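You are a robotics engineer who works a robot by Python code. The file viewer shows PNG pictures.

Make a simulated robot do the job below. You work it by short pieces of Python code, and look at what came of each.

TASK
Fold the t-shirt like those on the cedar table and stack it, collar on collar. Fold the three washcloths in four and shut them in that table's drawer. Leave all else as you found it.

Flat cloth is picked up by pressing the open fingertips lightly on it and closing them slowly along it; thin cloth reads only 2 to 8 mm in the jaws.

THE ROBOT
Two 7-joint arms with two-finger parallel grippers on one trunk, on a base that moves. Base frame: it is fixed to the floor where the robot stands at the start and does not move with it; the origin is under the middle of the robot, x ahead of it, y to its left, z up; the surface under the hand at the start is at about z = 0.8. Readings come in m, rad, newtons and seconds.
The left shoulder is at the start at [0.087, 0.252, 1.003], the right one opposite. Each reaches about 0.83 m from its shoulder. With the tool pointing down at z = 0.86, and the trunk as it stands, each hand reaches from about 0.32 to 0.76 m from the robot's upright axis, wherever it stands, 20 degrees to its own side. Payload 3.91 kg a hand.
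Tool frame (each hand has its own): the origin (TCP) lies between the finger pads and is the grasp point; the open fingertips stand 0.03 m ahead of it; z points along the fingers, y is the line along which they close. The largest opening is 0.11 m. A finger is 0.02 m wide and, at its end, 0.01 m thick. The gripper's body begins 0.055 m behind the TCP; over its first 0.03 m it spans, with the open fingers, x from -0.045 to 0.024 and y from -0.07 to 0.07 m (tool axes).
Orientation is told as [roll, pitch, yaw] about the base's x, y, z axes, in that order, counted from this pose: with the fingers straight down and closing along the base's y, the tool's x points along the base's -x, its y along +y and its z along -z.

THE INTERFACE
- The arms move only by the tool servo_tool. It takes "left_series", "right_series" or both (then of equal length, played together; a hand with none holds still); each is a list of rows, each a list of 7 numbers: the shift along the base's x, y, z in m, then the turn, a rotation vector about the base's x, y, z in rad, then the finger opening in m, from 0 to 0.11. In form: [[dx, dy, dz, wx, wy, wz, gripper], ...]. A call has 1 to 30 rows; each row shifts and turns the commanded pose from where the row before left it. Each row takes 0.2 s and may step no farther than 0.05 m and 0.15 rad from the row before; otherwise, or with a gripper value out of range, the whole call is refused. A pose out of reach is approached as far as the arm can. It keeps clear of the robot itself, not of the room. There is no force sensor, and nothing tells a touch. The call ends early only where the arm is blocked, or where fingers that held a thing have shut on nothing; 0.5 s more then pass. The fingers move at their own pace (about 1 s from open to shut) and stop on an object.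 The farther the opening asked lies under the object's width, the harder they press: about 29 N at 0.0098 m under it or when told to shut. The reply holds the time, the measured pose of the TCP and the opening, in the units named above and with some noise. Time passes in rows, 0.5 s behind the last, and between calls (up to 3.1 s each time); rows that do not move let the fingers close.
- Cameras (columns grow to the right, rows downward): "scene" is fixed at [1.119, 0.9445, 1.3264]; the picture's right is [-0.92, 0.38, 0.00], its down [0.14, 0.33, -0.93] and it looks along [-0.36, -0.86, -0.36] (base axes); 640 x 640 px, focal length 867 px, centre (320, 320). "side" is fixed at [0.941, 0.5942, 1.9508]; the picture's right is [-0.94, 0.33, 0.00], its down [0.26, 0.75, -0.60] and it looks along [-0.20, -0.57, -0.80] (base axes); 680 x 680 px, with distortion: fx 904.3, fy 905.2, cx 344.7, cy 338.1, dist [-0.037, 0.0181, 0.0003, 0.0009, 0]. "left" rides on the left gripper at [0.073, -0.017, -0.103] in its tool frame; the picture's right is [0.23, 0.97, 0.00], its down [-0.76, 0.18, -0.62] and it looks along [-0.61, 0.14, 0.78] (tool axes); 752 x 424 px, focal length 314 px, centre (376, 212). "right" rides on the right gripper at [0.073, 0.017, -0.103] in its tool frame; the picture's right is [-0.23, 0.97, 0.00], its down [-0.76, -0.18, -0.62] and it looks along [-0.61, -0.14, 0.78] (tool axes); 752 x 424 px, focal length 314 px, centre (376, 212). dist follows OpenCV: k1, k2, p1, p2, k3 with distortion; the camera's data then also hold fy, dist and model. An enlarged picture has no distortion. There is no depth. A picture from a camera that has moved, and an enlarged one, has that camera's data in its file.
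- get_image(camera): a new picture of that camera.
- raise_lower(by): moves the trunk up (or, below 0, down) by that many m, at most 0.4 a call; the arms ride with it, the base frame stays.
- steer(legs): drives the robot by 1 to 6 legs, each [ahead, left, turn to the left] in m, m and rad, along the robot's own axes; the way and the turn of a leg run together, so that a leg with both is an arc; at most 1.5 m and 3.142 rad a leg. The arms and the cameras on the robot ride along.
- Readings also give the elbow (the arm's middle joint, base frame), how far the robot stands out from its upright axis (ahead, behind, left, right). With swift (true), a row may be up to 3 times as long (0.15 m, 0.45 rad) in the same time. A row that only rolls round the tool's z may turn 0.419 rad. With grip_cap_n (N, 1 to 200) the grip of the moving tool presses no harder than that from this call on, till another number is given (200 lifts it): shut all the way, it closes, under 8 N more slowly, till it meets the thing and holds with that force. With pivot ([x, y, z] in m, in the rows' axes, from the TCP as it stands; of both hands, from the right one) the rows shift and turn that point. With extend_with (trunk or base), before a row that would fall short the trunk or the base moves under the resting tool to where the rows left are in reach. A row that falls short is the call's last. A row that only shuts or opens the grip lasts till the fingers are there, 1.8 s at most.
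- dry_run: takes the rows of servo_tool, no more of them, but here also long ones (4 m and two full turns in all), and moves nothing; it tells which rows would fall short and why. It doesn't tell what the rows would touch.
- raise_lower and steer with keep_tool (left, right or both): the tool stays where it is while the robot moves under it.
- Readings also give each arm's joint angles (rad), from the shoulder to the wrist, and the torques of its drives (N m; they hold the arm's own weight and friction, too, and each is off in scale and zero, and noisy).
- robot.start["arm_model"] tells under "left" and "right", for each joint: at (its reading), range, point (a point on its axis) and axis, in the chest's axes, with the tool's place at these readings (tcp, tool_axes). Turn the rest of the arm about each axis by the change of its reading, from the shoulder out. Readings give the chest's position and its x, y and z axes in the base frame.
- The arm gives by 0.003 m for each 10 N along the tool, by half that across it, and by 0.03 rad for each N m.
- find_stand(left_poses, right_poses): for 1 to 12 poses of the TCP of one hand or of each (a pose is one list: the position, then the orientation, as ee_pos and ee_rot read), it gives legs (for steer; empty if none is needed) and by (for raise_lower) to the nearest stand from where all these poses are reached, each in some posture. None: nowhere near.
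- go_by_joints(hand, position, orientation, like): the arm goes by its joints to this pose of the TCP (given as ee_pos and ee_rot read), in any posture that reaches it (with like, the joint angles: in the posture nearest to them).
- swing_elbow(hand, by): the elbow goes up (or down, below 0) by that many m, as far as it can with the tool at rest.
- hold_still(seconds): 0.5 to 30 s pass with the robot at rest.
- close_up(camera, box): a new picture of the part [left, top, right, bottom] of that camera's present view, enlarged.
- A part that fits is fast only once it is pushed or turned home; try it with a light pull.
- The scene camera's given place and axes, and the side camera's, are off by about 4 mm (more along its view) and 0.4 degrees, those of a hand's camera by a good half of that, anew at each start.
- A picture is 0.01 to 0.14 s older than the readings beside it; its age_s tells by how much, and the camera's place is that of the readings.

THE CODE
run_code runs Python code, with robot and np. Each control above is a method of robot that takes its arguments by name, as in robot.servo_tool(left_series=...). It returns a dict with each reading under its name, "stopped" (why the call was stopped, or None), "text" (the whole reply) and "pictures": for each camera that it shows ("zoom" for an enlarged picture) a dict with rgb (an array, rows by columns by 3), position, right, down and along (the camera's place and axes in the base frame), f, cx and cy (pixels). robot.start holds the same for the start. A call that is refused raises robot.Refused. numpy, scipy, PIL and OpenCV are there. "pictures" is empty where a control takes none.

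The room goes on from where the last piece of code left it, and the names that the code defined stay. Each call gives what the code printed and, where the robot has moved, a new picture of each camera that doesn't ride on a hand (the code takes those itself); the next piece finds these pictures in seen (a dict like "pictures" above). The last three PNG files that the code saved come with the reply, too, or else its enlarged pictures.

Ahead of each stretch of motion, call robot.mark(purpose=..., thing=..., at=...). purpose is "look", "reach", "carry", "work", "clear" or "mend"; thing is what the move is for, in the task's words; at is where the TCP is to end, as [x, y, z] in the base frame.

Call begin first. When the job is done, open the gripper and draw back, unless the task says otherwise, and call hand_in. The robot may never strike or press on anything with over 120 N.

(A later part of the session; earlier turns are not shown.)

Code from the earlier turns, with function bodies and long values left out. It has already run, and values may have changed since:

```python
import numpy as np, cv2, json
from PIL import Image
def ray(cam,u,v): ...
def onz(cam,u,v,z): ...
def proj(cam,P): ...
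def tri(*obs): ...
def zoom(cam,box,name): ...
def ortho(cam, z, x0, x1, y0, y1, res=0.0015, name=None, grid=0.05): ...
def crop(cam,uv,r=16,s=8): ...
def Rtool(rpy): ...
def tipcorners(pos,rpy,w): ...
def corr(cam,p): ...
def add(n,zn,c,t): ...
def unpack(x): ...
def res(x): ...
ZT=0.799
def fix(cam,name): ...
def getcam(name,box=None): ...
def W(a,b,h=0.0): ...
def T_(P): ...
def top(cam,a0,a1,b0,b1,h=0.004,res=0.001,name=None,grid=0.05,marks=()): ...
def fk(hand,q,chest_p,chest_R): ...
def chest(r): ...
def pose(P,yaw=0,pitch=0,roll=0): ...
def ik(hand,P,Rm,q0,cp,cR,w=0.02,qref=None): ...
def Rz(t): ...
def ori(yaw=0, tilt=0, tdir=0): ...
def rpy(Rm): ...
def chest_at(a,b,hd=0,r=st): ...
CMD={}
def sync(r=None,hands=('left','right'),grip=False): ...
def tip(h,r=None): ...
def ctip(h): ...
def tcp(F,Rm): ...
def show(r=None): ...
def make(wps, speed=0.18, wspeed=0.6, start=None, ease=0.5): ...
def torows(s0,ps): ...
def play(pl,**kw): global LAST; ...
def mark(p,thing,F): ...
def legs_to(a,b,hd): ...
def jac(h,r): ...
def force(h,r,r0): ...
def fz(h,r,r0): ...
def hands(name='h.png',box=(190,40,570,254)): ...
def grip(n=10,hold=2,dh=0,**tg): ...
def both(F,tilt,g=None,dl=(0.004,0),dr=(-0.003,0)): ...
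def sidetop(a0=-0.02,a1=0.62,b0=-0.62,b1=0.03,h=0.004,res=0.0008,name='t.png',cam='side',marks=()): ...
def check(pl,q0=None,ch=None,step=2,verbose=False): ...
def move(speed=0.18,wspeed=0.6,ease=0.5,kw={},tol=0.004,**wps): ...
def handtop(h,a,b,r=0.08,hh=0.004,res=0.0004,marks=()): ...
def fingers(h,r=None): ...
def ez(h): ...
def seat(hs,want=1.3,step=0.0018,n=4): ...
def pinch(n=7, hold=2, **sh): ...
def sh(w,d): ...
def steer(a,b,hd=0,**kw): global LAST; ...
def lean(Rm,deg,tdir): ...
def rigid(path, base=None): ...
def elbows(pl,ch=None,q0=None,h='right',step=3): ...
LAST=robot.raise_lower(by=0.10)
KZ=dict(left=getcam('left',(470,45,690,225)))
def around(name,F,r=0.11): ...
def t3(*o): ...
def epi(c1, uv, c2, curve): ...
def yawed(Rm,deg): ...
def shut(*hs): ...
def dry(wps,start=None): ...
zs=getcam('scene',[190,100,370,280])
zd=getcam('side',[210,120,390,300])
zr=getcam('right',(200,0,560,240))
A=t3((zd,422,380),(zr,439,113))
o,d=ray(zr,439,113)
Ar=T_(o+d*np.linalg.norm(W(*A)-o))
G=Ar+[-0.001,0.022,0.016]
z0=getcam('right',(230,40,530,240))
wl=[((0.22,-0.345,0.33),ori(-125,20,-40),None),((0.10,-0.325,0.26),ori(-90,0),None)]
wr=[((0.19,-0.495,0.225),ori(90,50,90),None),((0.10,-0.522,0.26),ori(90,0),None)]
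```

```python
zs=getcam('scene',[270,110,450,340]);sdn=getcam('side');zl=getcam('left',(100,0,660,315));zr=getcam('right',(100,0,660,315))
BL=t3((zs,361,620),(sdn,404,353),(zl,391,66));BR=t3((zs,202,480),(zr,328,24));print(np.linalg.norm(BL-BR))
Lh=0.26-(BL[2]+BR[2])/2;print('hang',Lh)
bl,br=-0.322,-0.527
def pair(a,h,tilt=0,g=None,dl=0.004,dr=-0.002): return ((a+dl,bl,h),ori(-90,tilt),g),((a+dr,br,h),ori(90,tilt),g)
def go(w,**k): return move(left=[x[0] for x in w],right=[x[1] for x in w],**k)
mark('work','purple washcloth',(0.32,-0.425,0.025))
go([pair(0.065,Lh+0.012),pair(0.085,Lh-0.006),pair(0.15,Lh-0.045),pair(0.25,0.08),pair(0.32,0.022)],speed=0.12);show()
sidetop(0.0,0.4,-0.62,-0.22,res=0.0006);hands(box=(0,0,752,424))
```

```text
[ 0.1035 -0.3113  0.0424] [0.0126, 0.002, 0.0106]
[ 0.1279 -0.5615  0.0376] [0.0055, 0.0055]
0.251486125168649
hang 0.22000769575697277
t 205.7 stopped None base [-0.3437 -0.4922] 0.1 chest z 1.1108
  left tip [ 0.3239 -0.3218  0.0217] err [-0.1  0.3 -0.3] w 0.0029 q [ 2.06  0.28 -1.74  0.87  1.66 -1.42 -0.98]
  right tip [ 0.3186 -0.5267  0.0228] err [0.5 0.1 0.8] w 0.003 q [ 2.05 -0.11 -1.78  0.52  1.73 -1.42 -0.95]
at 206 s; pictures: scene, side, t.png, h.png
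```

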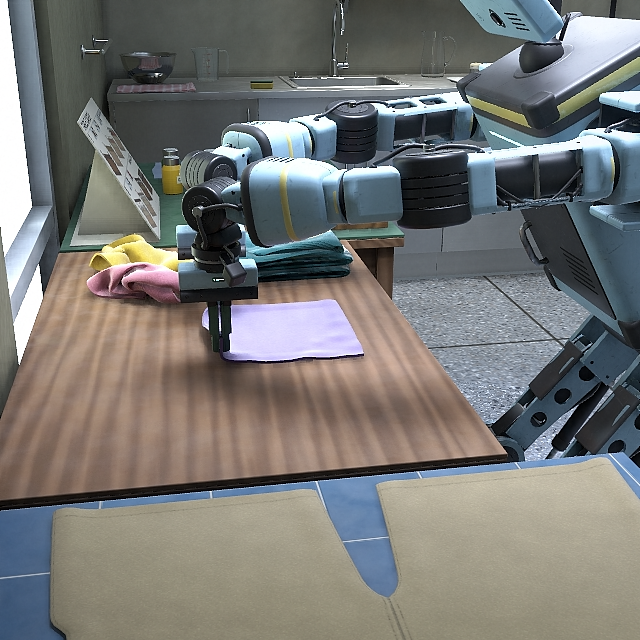

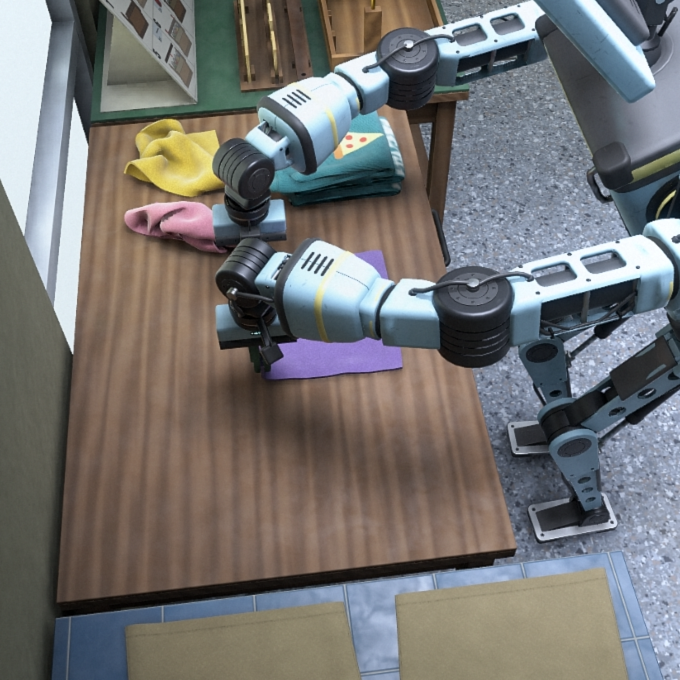

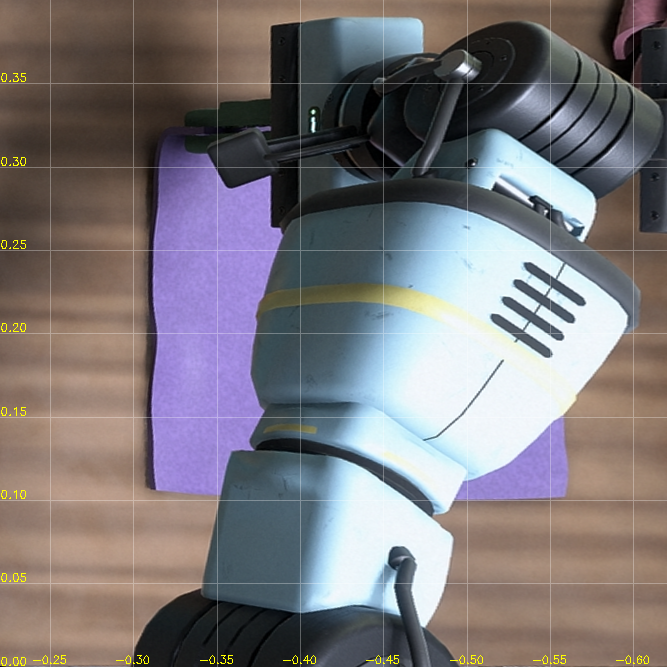

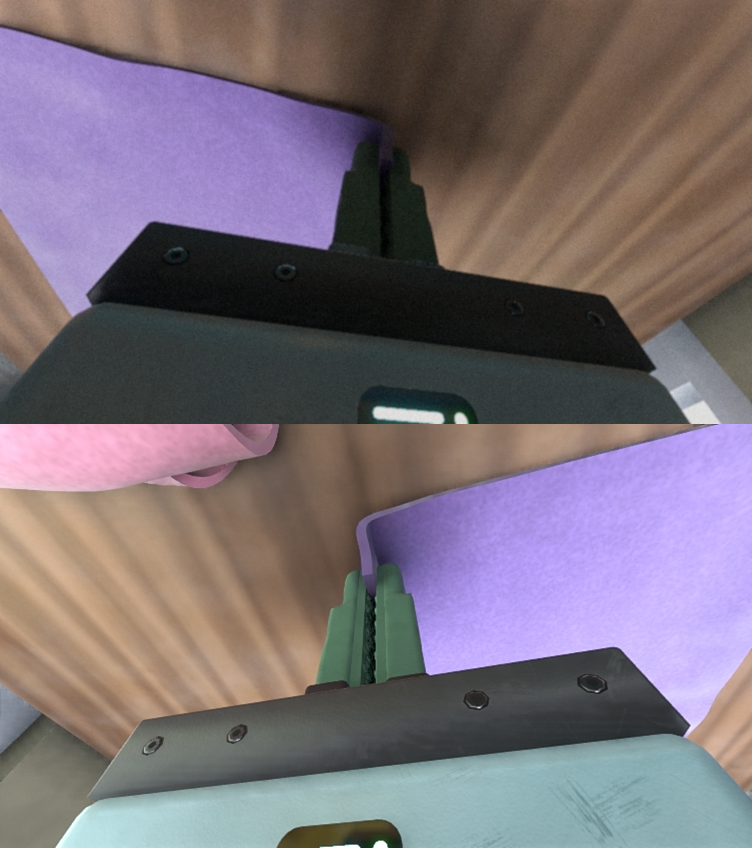

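```python
def intool(h,cam,uv):
    # where a pixel's ray meets the plane between the pads, in tool axes from the fingertip
    o,d=ray(cam,*uv);Rm=Rtool(LAST[h+'_ee_rot']);F=np.array(LAST[h+'_ee_pos'])+0.03*Rm[:,2]
    o=Rm.T@(o-F);d=Rm.T@d;return o-d*o[1]/d[1]
a=top(getcam('left'),0.08,0.36,-0.40,-0.26,h=0.004,res=0.0005,grid=0.02);b=top(getcam('right'),0.08,0.36,-0.61,-0.47,h=0.004,res=0.0005,grid=0.02)
Image.fromarray(np.hstack([a,b])).save('t.png')
zs=getcam('scene',[185,285,265,375]);Image.fromarray(zs['rgb']).save('z1.png')
```

```text
at 206 s; pictures: t.png, z1.png
```

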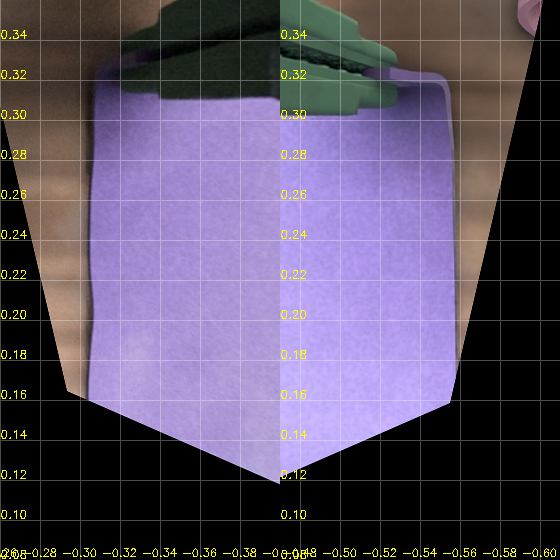

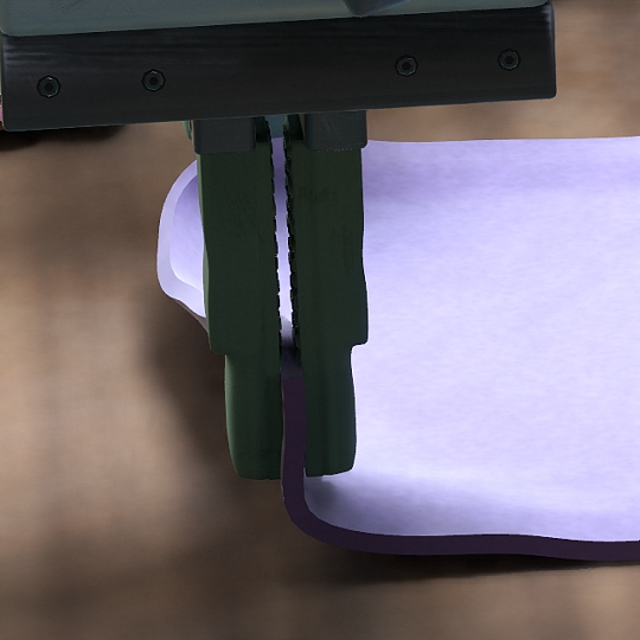

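```python
def foldover(a0,aL,aR,bL,bR,apex=0.095,tilt=42,hend=0.017):
    L0,R0_=ctip('left'),ctip('right');wl=[];wr=[]
    for s,hh in((0.25,0.072),(0.52,apex),(0.8,0.058),(1,hend)):
        u=min(1,s*2)
        wl.append(((L0[0]+(aL-L0[0])*s,L0[1]+(bL-L0[1])*u,hh),ori(-90,tilt*s),None));wr.append(((R0_[0]+(aR-R0_[0])*s,R0_[1]+(bR-R0_[1])*u,hh),ori(90,tilt*s),None))
    move(left=wl,right=wr,speed=0.12)
mark('work','purple washcloth',(0.125,-0.43,0.017))
foldover(0.32,0.130,0.117,-0.319,-0.539);show()
hands(box=(100,0,660,315));Image.fromarray(getcam('scene',[260,270,400,380])['rgb']).save('z1.png')
```

```text
t 209.0 stopped None base [-0.3436 -0.4922] 0.1 chest z 1.1117
  left tip [ 0.1285 -0.3216  0.0181] err [-1.9 -1.8  1.1] w 0.0029 q [ 2.04  0.79 -2.    2.39  0.46 -1.4   0.26]
  right tip [ 0.1163 -0.5373  0.0184] err [-0.3  1.4  1.5] w 0.0029 q [ 2.24  0.22 -2.13  2.21  0.7  -1.44  0.65]
at 209 s; pictures: scene, side, h.png, z1.png
```

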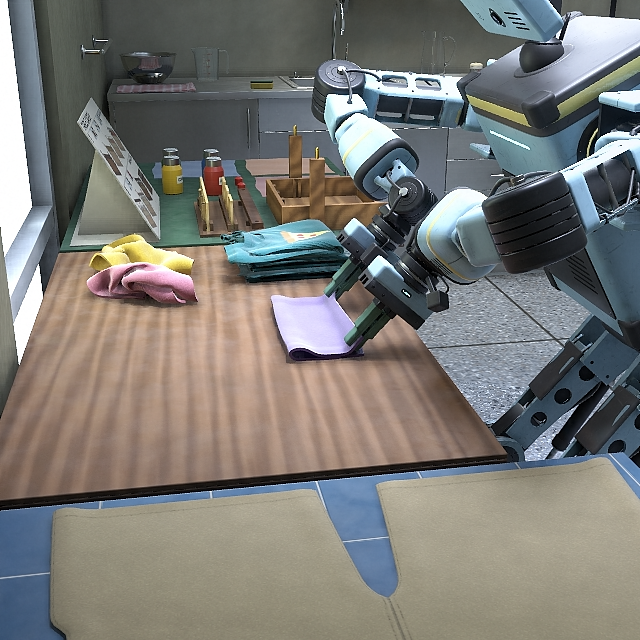

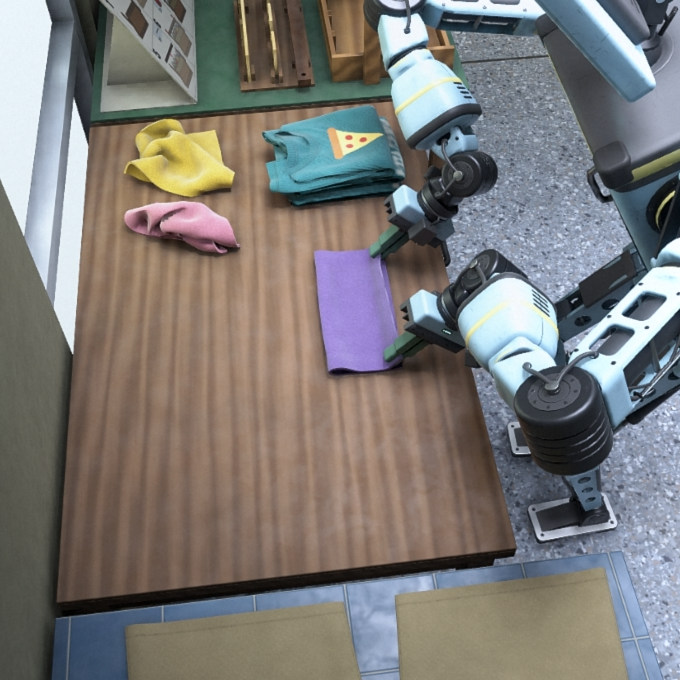

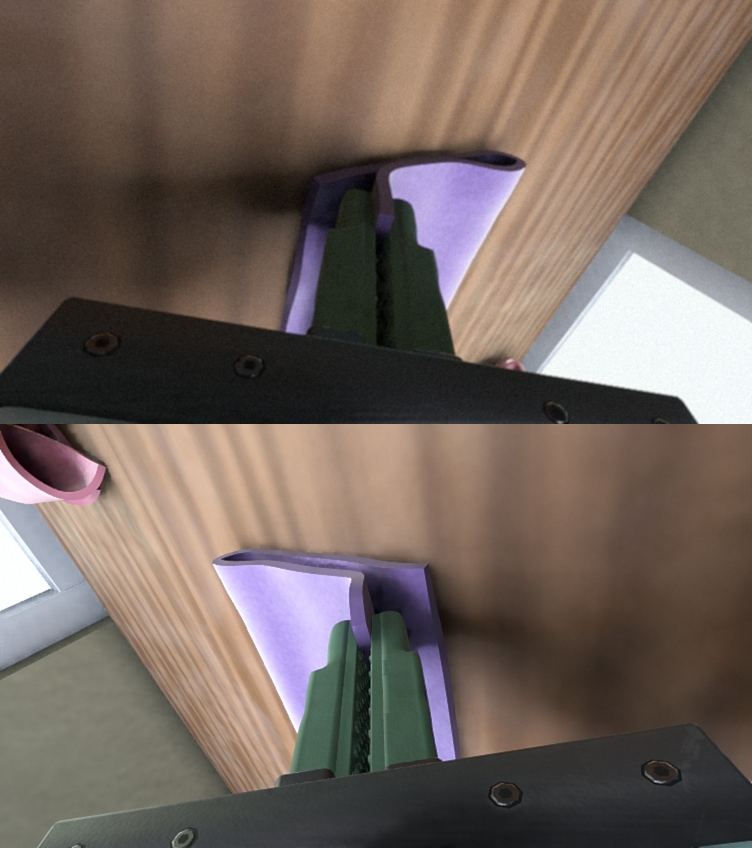

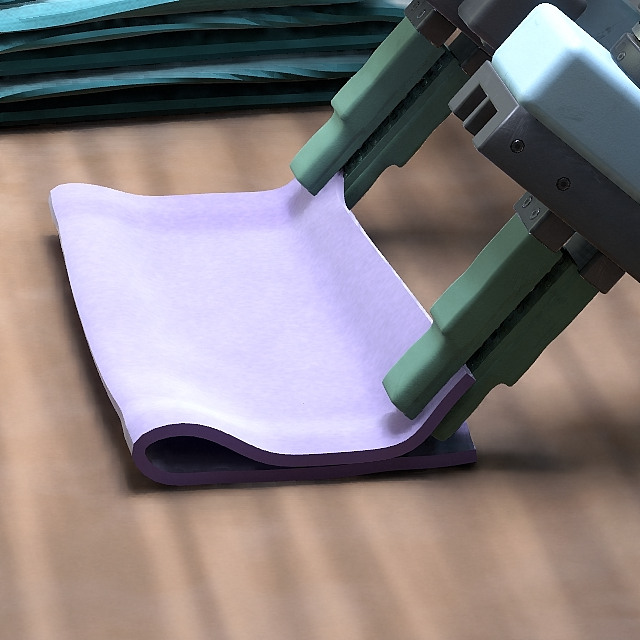

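```python
def release_corners(da=0.005):
    wl=[];wr=[]
    for h,w,sg in(('left',wl,-1),('right',wr,1)):
        F=ctip(h);z=T_(W(0,0,0)+CMD[h][1][:,2])-T_(W(0,0,0))
        w+=[(F+[da,sg*0.002,0.005],None,0.016),(F+[da,sg*0.002,0.008]-0.03*z,None,0.02)]
    return wl,wr
wl,wr=release_corners()
mark('clear','purple washcloth',(0.1,-0.43,0.05))
move(left=wl,right=wr,speed=[0.03,0.08],ease=0.2)
mark('reach','purple washcloth',(0.162,-0.435,0.005))
move(left=[((0.11,-0.29,0.10),ori(-90,25),None),((0.16,-0.2,0.15),ori(-90,10),0.045)],right=[((0.11,-0.51,0.085),ori(60,22),0.04),((0.162,-0.44,0.07),ori(0,0),0.062)],wspeed=0.7);show()
Image.fromarray(np.hstack([top(getcam('right'),0.06,0.28,-0.6,-0.28,h=0.007,res=0.0005,grid=0.02)])).save('h.png')
sidetop(0.0,0.3,-0.62,-0.26,res=0.0005,h=0.007,cam='scene');
```

```text
t 214.1 stopped None base [-0.3436 -0.4922] 0.1 chest z 1.1114
  left tip [ 0.1596 -0.2003  0.1494] err [-0.5 -0.2 -0.6] w 0.0458 q [ 2.38  1.03 -1.73  1.98  1.6  -1.49 -0.63]
  right tip [ 0.1623 -0.4397  0.0706] err [0.2 0.3 0.6] w 0.0599 q [ 2.11  0.04 -1.64  1.38  1.6  -1.51  1.33]
at 214 s; pictures: scene, side, h.png, t.png
```

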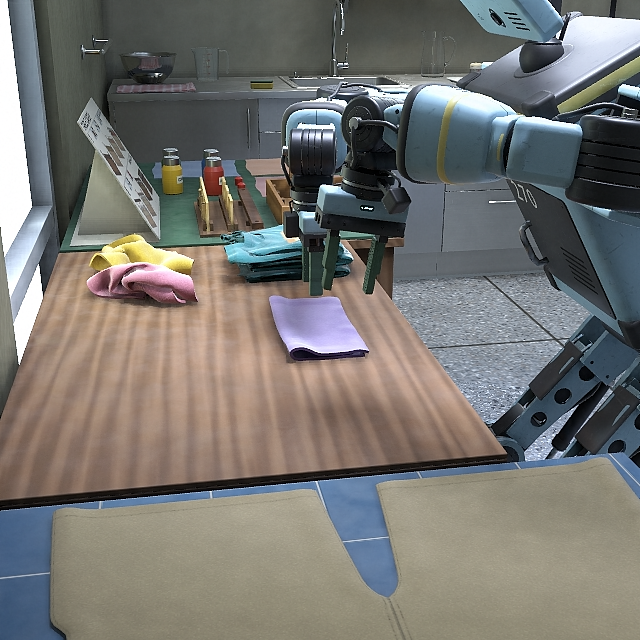

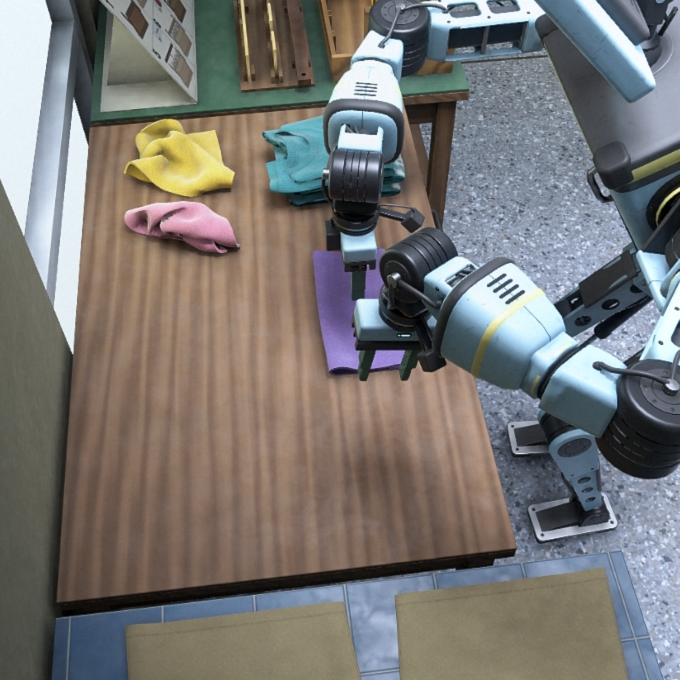

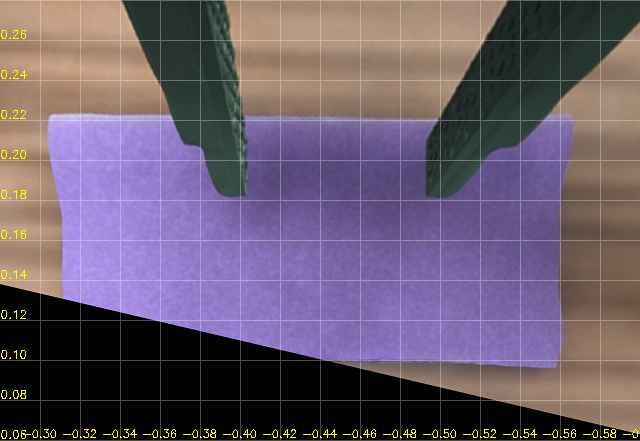

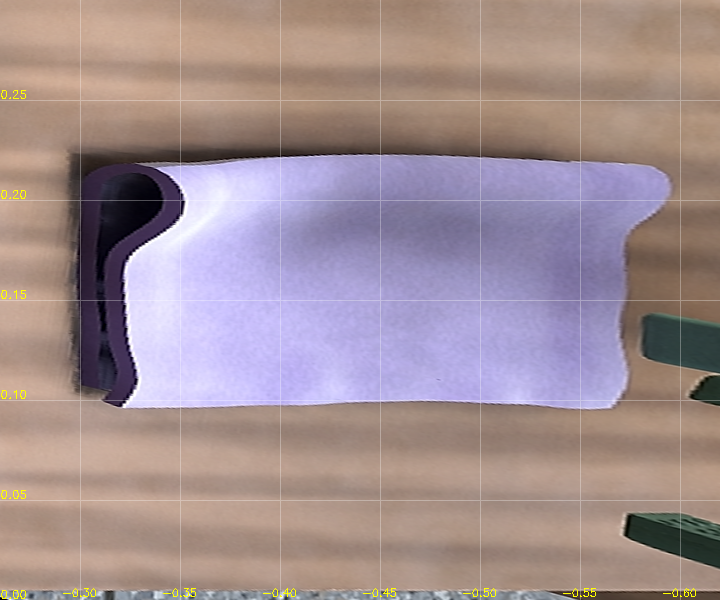

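```python
move(right=[((0.168,-0.4345,0.022),None,0.062),((0.168,-0.4345,0.004),None,None)],speed=[0.1,0.03])
if seat(['right'],want=1.5,step=0.0015):
    pinch(n=10,right=(0,-0.015));show()
    z0=getcam('right',(140,30,620,300))
    if LAST['right_width']>0.007:
        mark('work','purple washcloth',(0.09,-0.55,0.02))
        move(right=[((0.168,-0.452,0.05),None,None),((0.14,-0.52,0.135),None,None),((0.10,-0.62,0.135),None,None)],speed=0.13);show()
    Image.fromarray(np.vstack([z0['rgb'],getcam('right',(140,30,620,300))['rgb']])).save('h.png')
    Image.fromarray(getcam('side',[300,130,460,290])['rgb']).save('z1.png')
```

```text
press mm {'right': np.float64(2.7)} {'right': np.float64(0.0067)}
t 218.3 stopped None base [-0.3436 -0.4922] 0.1 chest z 1.1103
  left tip [ 0.1593 -0.2004  0.1495] err [-0.9 -0.2 -0.5] w 0.0458 q [ 2.41  1.03 -1.77  1.98  1.61 -1.48 -0.63]
  right tip [ 0.169  -0.4477  0.0076] err [1.2 1.4 3.6] w 0.0089 q [ 2.02  0.05 -1.7   1.35  1.53 -1.42  1.3 ]
t 221.4 stopped None base [-0.3436 -0.4922] 0.1 chest z 1.1106
  left tip [ 0.1596 -0.2003  0.1494] err [-0.5 -0.2 -0.6] w 0.0458 q [ 2.41  1.03 -1.77  1.98  1.61 -1.48 -0.63]
  right tip [ 0.1008 -0.6198  0.1362] err [0.7 0.1 1.2] w 0.0089 q [ 2.23  0.62 -1.57  1.99  1.71 -1.6   1.38]
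at 221 s; pictures: scene, side, h.png, z1.png
```

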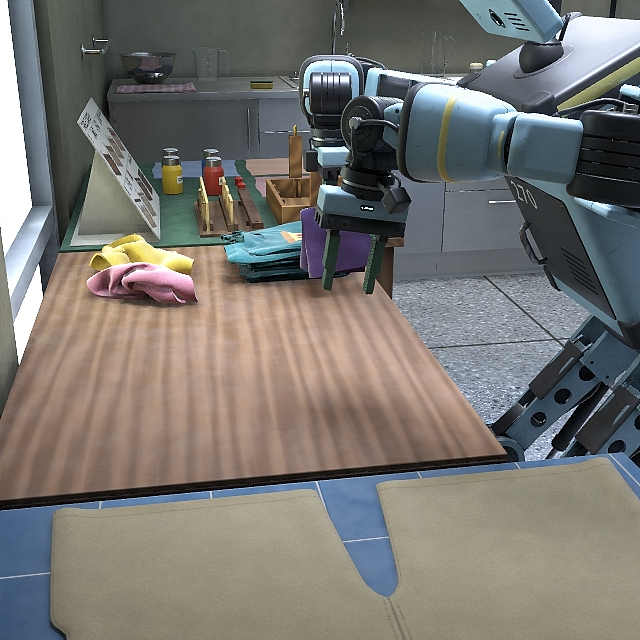

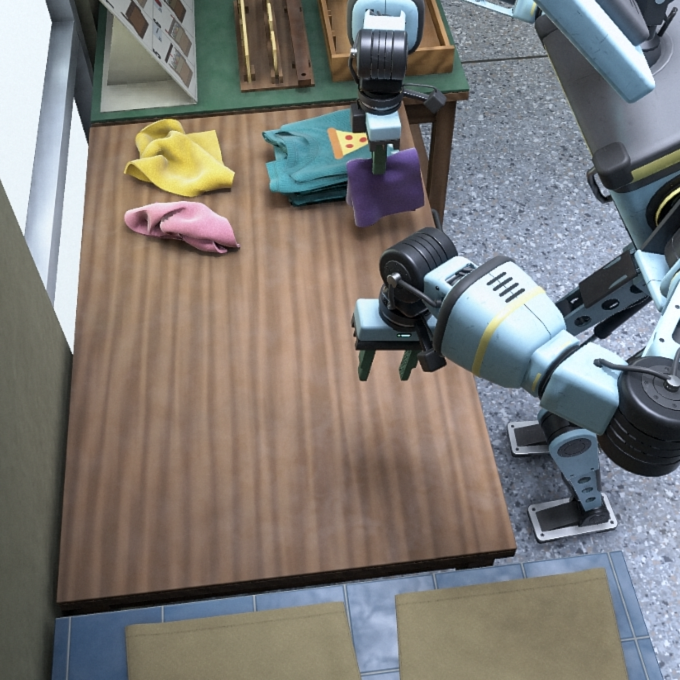

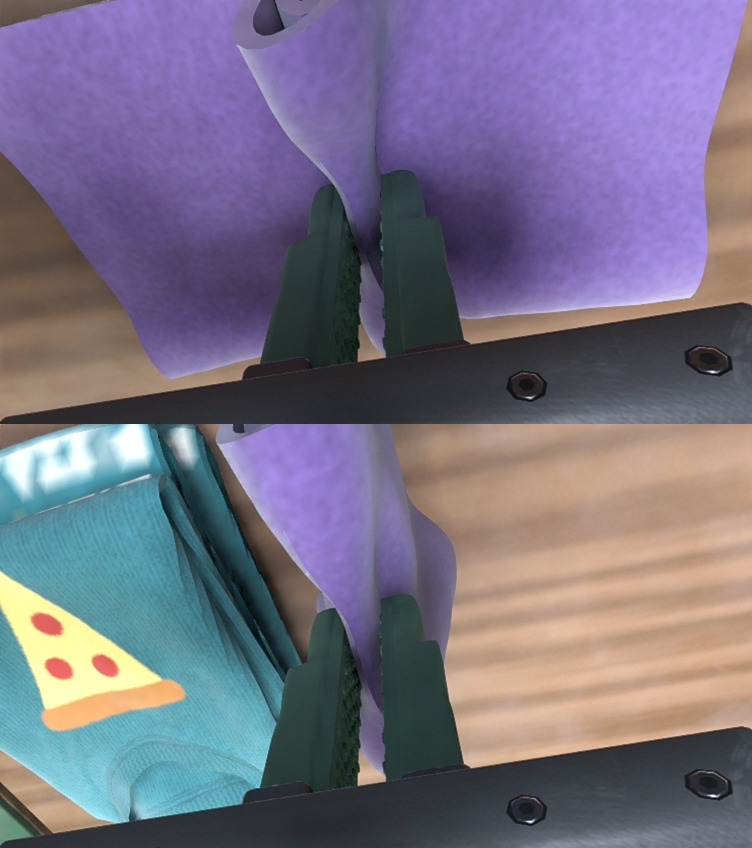

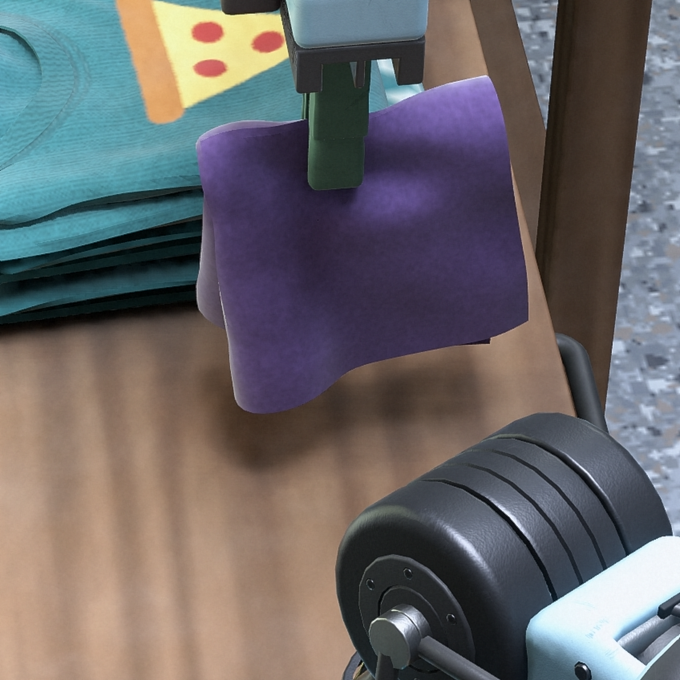

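```python
def laydown(h,a,b_touch,sg,z0=0.0,tilt=30,Lh=0.094,drag=0.012,yaw=0):
    # sg=+1: the hand travels to the left (+b)
    td=-90*sg
    move(**{h:[((a,b_touch,z0+Lh+0.007),ori(yaw,tilt*0.2,td),None),((a,b_touch+sg*0.038,z0+Lh-0.009),ori(yaw,tilt*0.45,td),None),((a,b_touch+sg*0.075,z0+0.056),ori(yaw,tilt*0.75,td),None),((a,b_touch+sg*(Lh+drag),z0+0.024),ori(yaw,tilt,td),None)]},speed=0.09)
laydown('right',0.10,-0.642,1);show()
Image.fromarray(getcam('right',(100,0,660,315))['rgb']).save('h.png')
Image.fromarray(getcam('side',[300,170,460,310])['rgb']).save('z1.png')
```

```text
t 224.4 stopped None base [-0.3436 -0.4922] 0.1 chest z 1.1112
  left tip [ 0.1597 -0.2005  0.1493] err [-0.5 -0.4 -0.7] w 0.0458 q [ 2.41  1.03 -1.77  1.98  1.61 -1.47 -0.63]
  right tip [ 0.1007 -0.535   0.0243] err [0.9 0.9 0.3] w 0.0086 q [ 2.14 -0.01 -1.9   1.54  1.62 -1.77  1.53]
at 225 s; pictures: scene, side, h.png, z1.png
```

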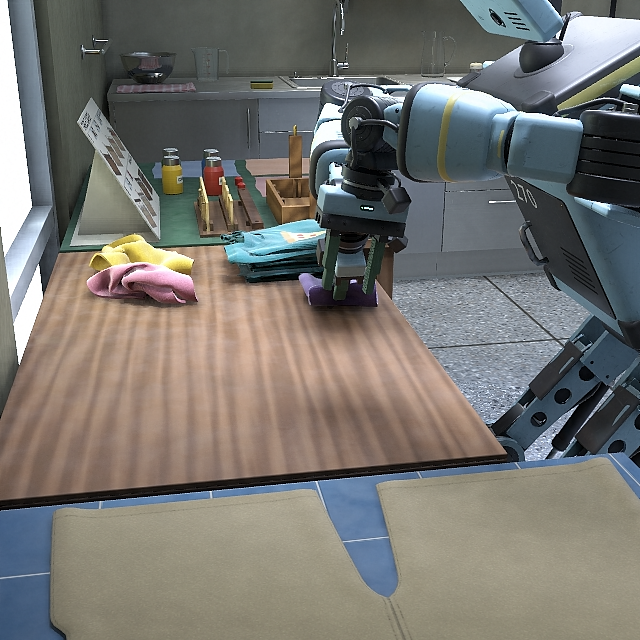

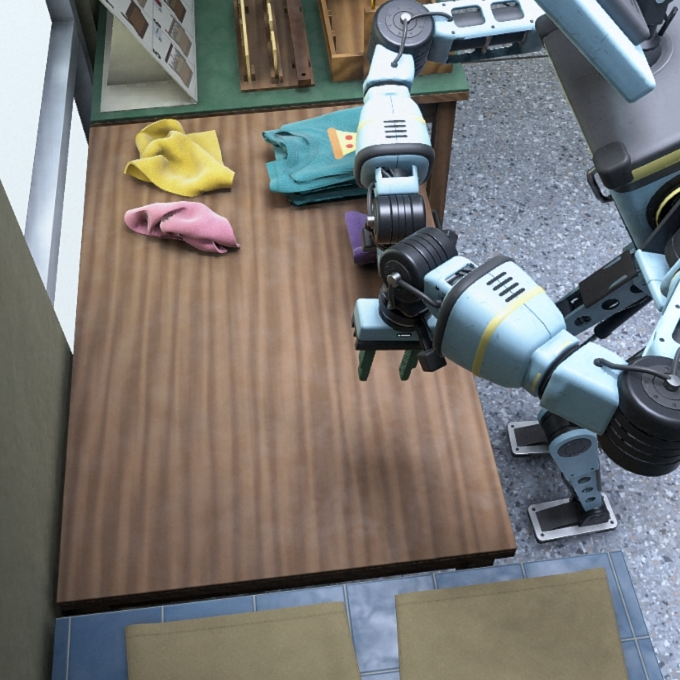

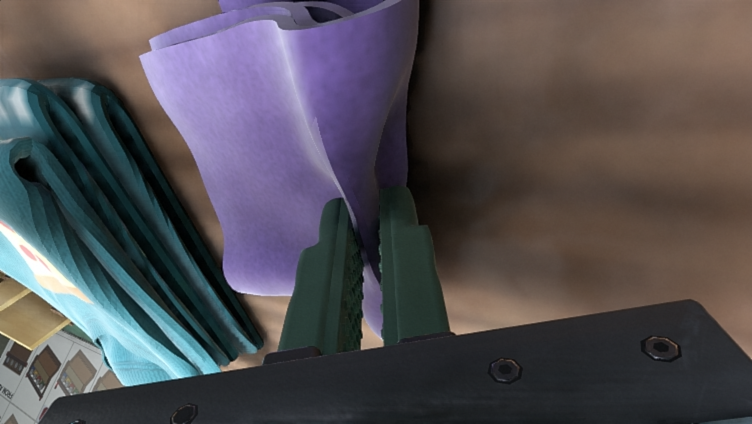

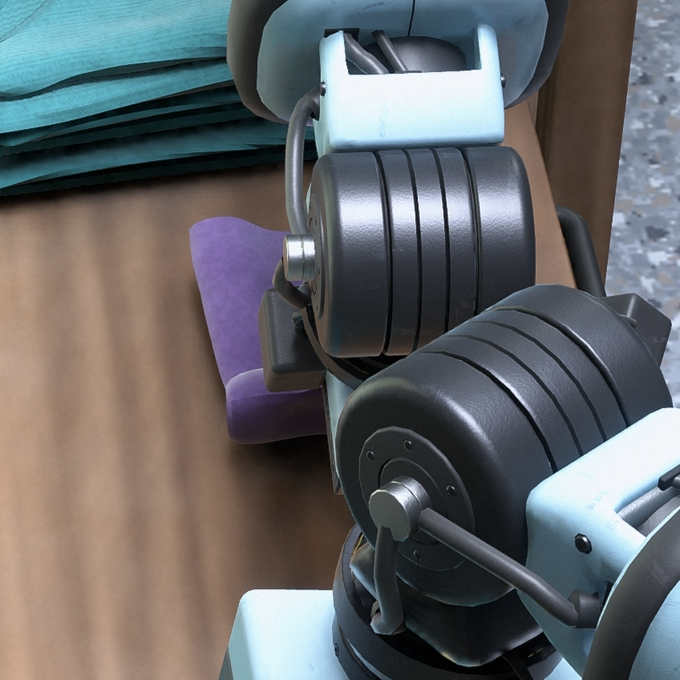

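```python
def zdir(Rm): return T_(W(0,0,0)+Rm[:,2])-T_(W(0,0,0))
F=ctip('right');z=zdir(CMD['right'][1])
mark('clear','purple washcloth',F-0.05*z)
move(right=[(F+[0,0,0.006],None,0.03),(F+[0,0,0.006]-0.045*z,None,0.035)],speed=[0.03,0.08],ease=0.2)
z0=getcam('right',(100,0,660,315))
mark('reach','pink washcloth',(0.34,-0.6,0.15))
move(right=[((0.15,-0.55,0.12),ori(35,10,-90),0.05),((0.24,-0.645,0.16),ori(80,0),0.06)],left=[((0.17,-0.25,0.155),None,None),((0.2,-0.36,0.165),ori(-90,10),0.05)],wspeed=0.7)
z1_=getcam('side',[320,180,450,290])
steer(-0.24,-0.50);show()
zl=getcam('left');zr=around('right',(0.44,-0.63,0.02),0.12)
Image.fromarray(np.vstack([z0['rgb'],zl['rgb'],zr['rgb']])).save('h.png');Image.fromarray(z1_['rgb']).save('z1.png')
```

```text
t 231.0 stopped None base [-0.2386 -0.5043] -0.0 chest z 1.1091
  left tip [ 0.3071 -0.3698  0.1637] err [0. 0. 0.] w 0.0486 q [ 2.38  0.56 -1.71  1.75  1.65 -1.48 -0.39]
  right tip [ 0.3476 -0.6546  0.1602] err [0. 0. 0.] w 0.0583 q [ 2.29  0.47 -1.64  1.39  1.74 -1.62 -0.48]
at 231 s; pictures: scene, side, h.png, z1.png
```

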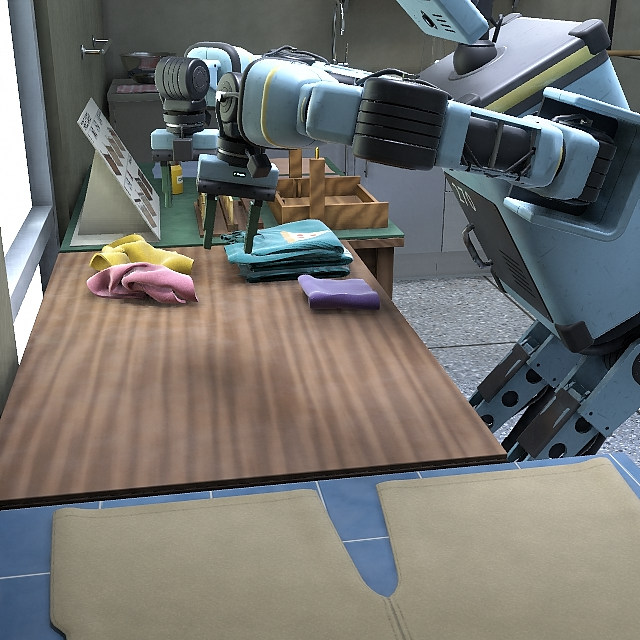

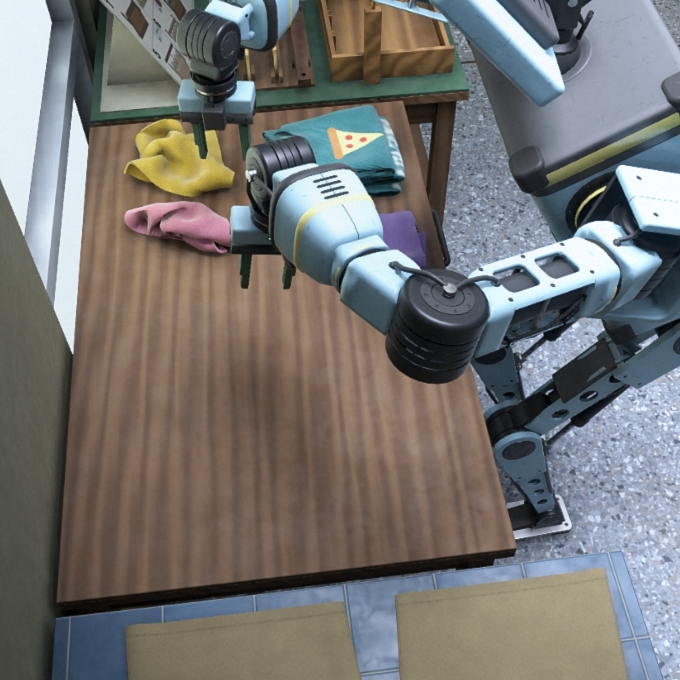

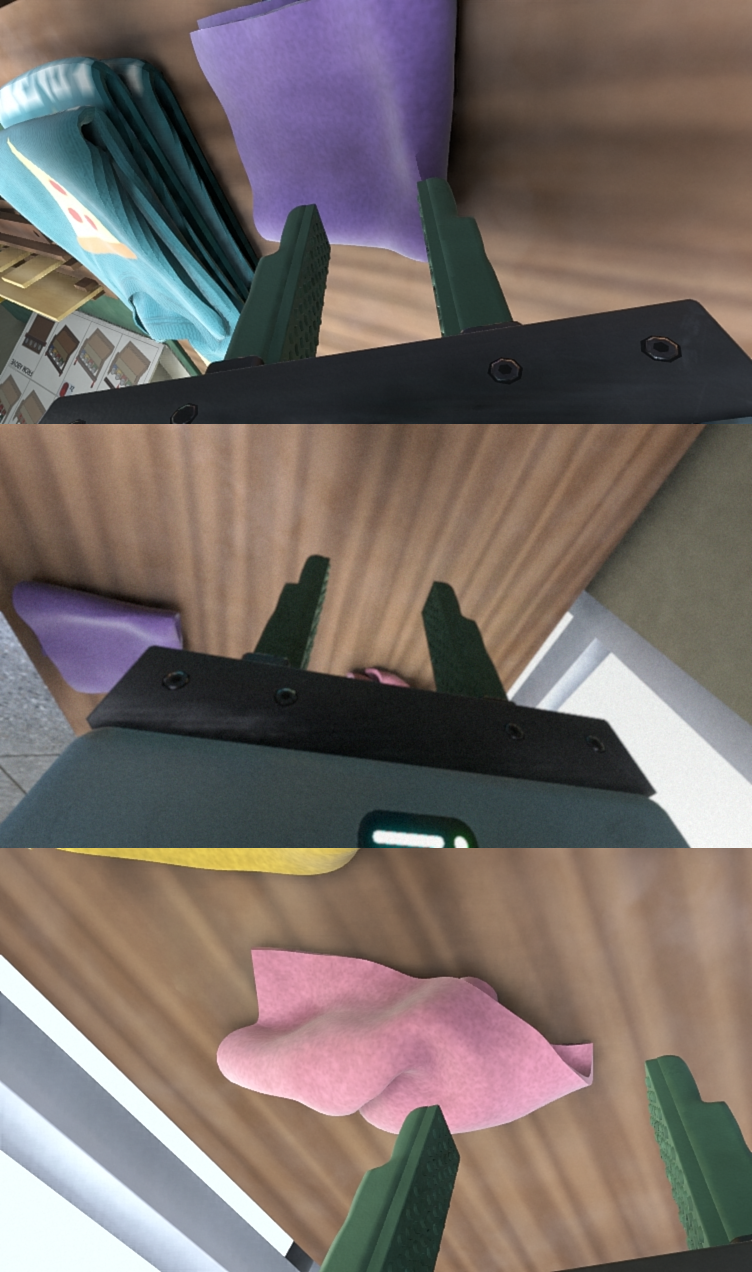

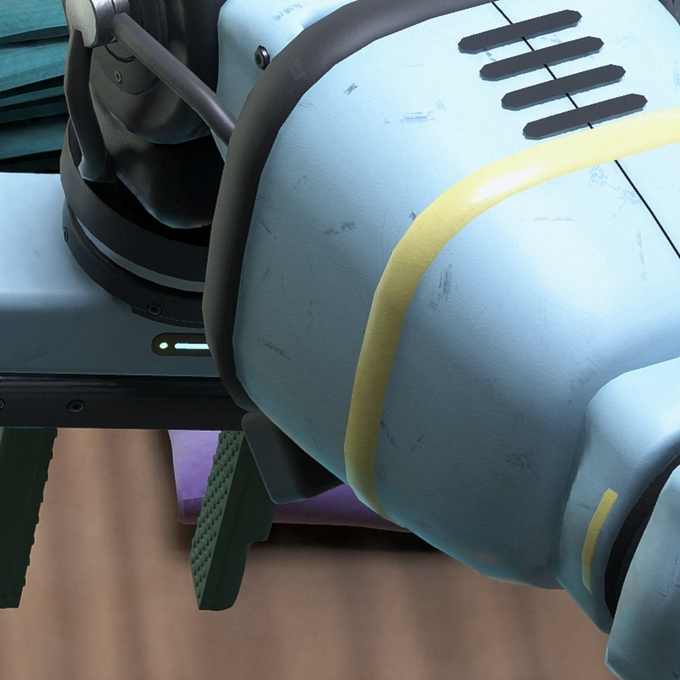

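```python
zp=getcam('scene',[140,255,210,315]);zq=getcam('scene',[80,250,205,320]);zn=around('right',(0.37,-0.6,0.02),0.05)
a=top(zr,0.3,0.56,-0.72,-0.52,h=0.005,res=0.0004,grid=0.02);b=top(zr,0.3,0.56,-0.72,-0.52,h=0.04,res=0.0004,grid=0.02)
Image.fromarray(np.hstack([a,b])).save('t.png')
Image.fromarray(np.hstack([zp['rgb'],zq['rgb']])).save('z1.png')
Image.fromarray(np.vstack([zn['rgb'],KZ['left']['rgb']])).save('h.png')
print('P1');t3((zr,252,102),(KZ['left'],333,393))
print('P2');t3((zr,593,195),(KZ['left'],225,55))
```

```text
P1
[ 0.4843 -0.7201  0.012 ] [0.0054, 0.0054]
P2
[ 0.3423 -0.6035  0.0077] [0.0054, 0.0054]
at 231 s; pictures: t.png, z1.png, h.png
```

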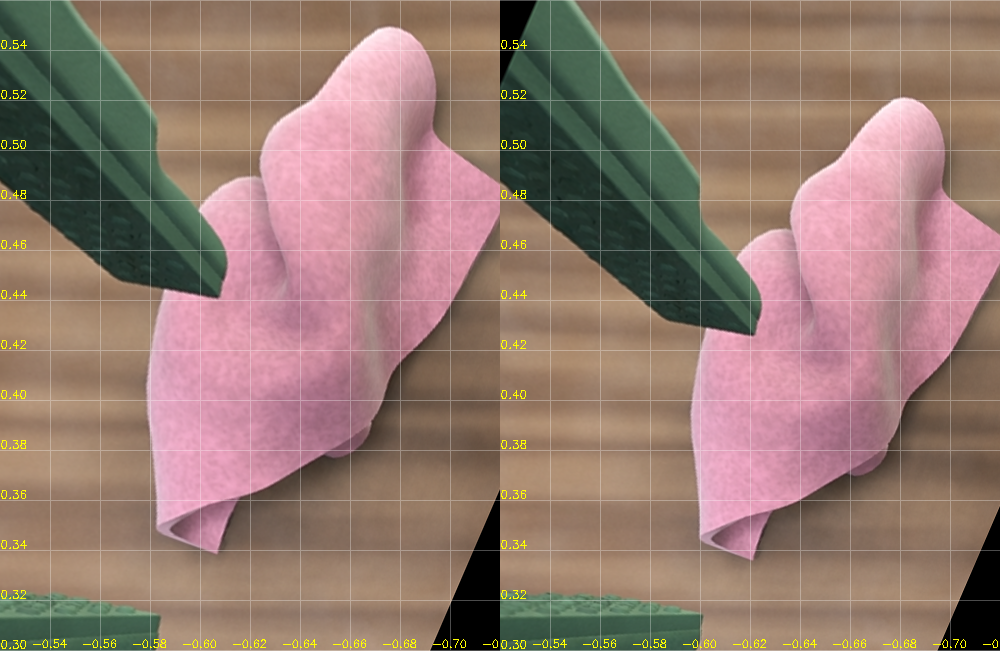

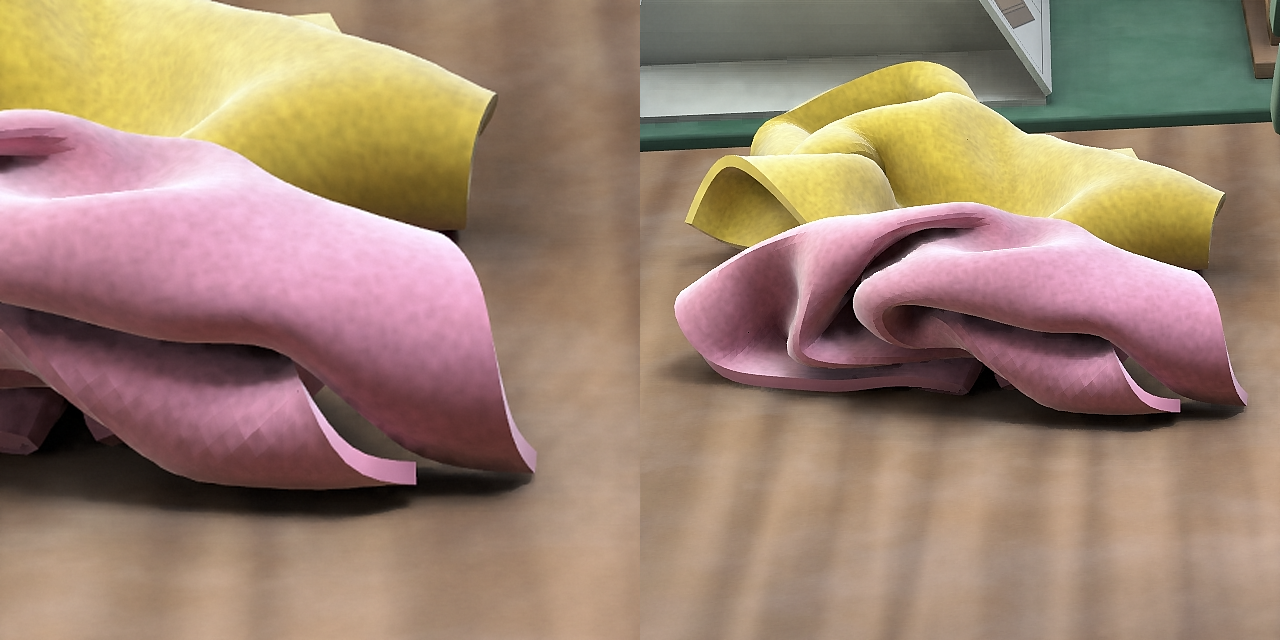

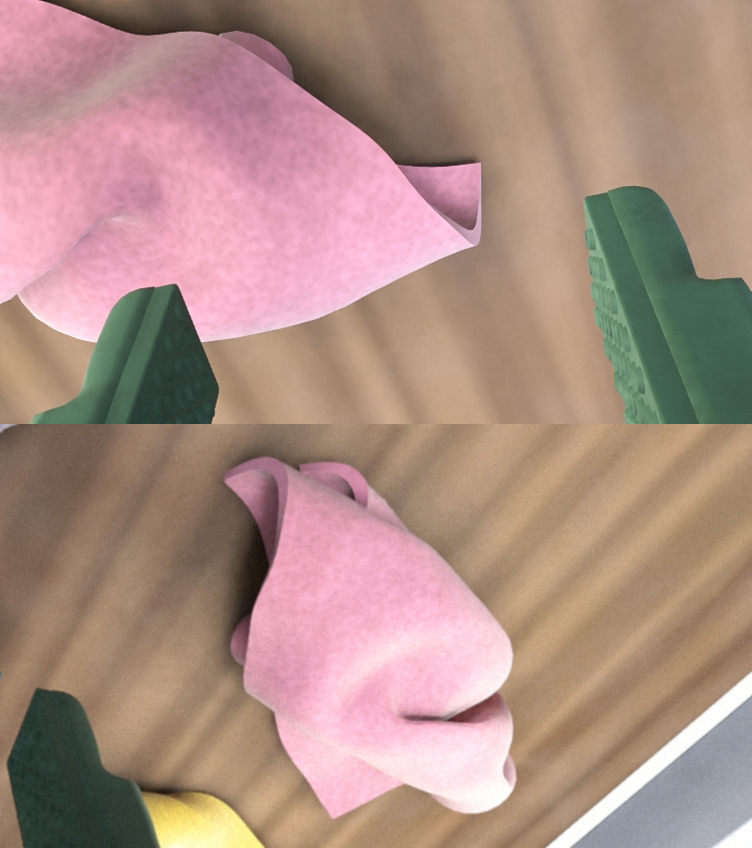

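```python
P1=T_(onz(zr,252,102,ZT+0.005));e1=T_(onz(zr,360,112,ZT+0.005))-P1;e2=T_(onz(zr,259,168,ZT+0.005))-P1
e1/=np.linalg.norm(e1);e2/=np.linalg.norm(e2);print(P1,e1,e2)
az2=np.degrees(np.arctan2(e2[1],e2[0]));print(az2)
RP=ori(az2,15,az2)
G=P1+0.021*e1+0.018*e2
mark('reach','pink washcloth',(G[0],G[1],0.004))
wr=[((G[0]-0.02,G[1]-0.012,0.11),RP,0.04),((G[0]-0.006,G[1]-0.009,0.045),None,0.036)]
if dry(dict(right=wr+[((G[0],G[1],0.002),None,None)])):
    move(right=wr,speed=[0.16,0.1]);show();print(T_(LAST['right_elbow']))
    zr=getcam('right',(160,20,600,268))
    Image.fromarray(zr['rgb']).save('h.png');top(zr,0.42,0.54,-0.76,-0.64,h=0.005,res=0.00025,grid=0.02,name='t.png',marks=[P1,G])
```

```text
[ 0.4832 -0.7231  0.005 ] [-0.8794  0.4761  0.    ] [0.6007 0.7995 0.    ]
53.0834902188791
every row is in reach
t 233.5 stopped None base [-0.2382 -0.5044] -0.0 chest z 1.1079
  left tip [ 0.3063 -0.37    0.1643] err [-0.8  0.   0.6] w 0.0486 q [ 2.38  0.56 -1.71  1.75  1.66 -1.48 -0.39]
  right tip [ 0.4689 -0.7076  0.0453] err [-0.7  0.4  0.3] w 0.0376 q [ 2.04  0.42 -1.6   0.89  1.69 -1.26 -0.48]
[ 0.1485 -0.8634  0.2812]
at 233 s; pictures: scene, side, h.png, t.png
```

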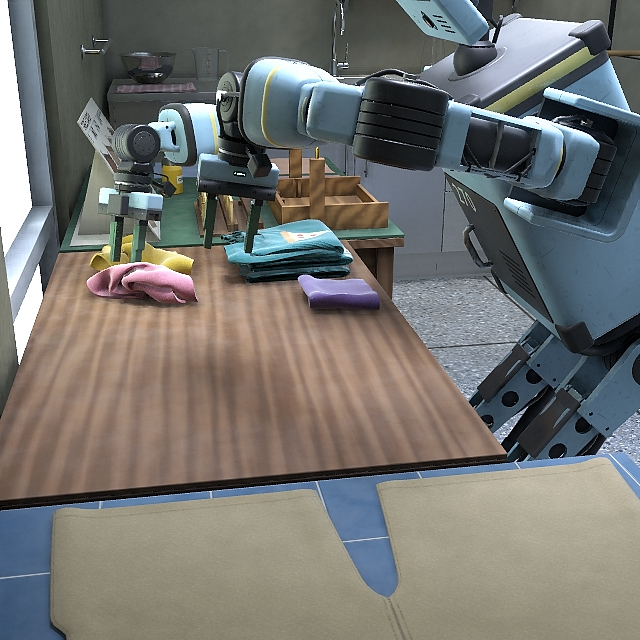

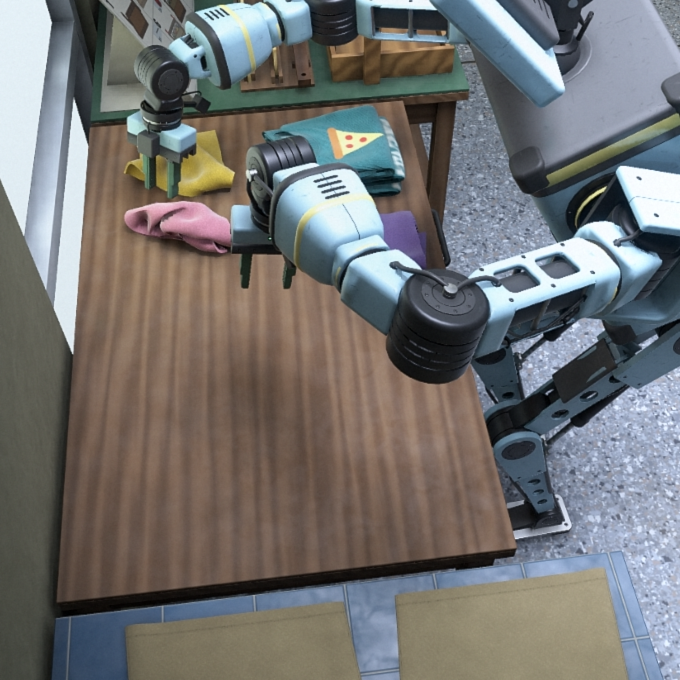

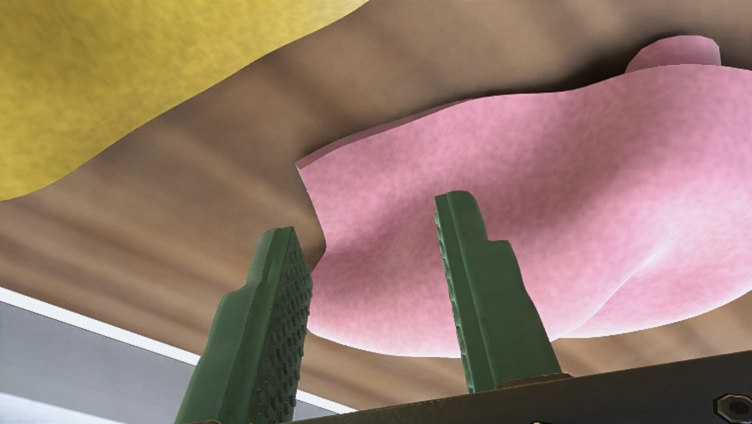

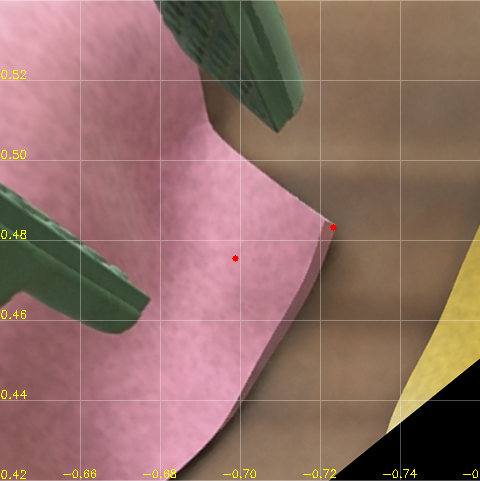

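```python
RP=ori(53,9,53);G=np.array([0.4752,-0.6955,0])
move(right=[(G+[-0.002,-0.003,0.018],RP,0.036),(G+[0,0,0.002],None,None)],speed=[0.08,0.03])
z0=getcam('right',(200,40,560,243))
if seat(['right'],want=1.3,step=0.0015) and tip('right')[2]<0.008:
    pinch(n=7,right=(-0.8*0.012,0.6*0.012));show()
Image.fromarray(np.vstack([z0['rgb'],getcam('right',(200,40,560,243))['rgb']])).save('h.png')
```

```text
press mm {'right': np.float64(2.2)} {'right': np.float64(0.0042)}
t 237.1 stopped None base [-0.2382 -0.5044] -0.0 chest z 1.108
  left tip [ 0.3061 -0.3699  0.1643] err [-1.   0.1  0.6] w 0.0486 q [ 2.38  0.56 -1.71  1.75  1.66 -1.48 -0.39]
  right tip [ 0.4651 -0.6884  0.0044] err [-0.5 -0.1  2.4] w 0.0044 q [ 1.99  0.29 -1.62  0.74  1.64 -1.3  -0.49]
at 237 s; pictures: scene, side, h.png
```

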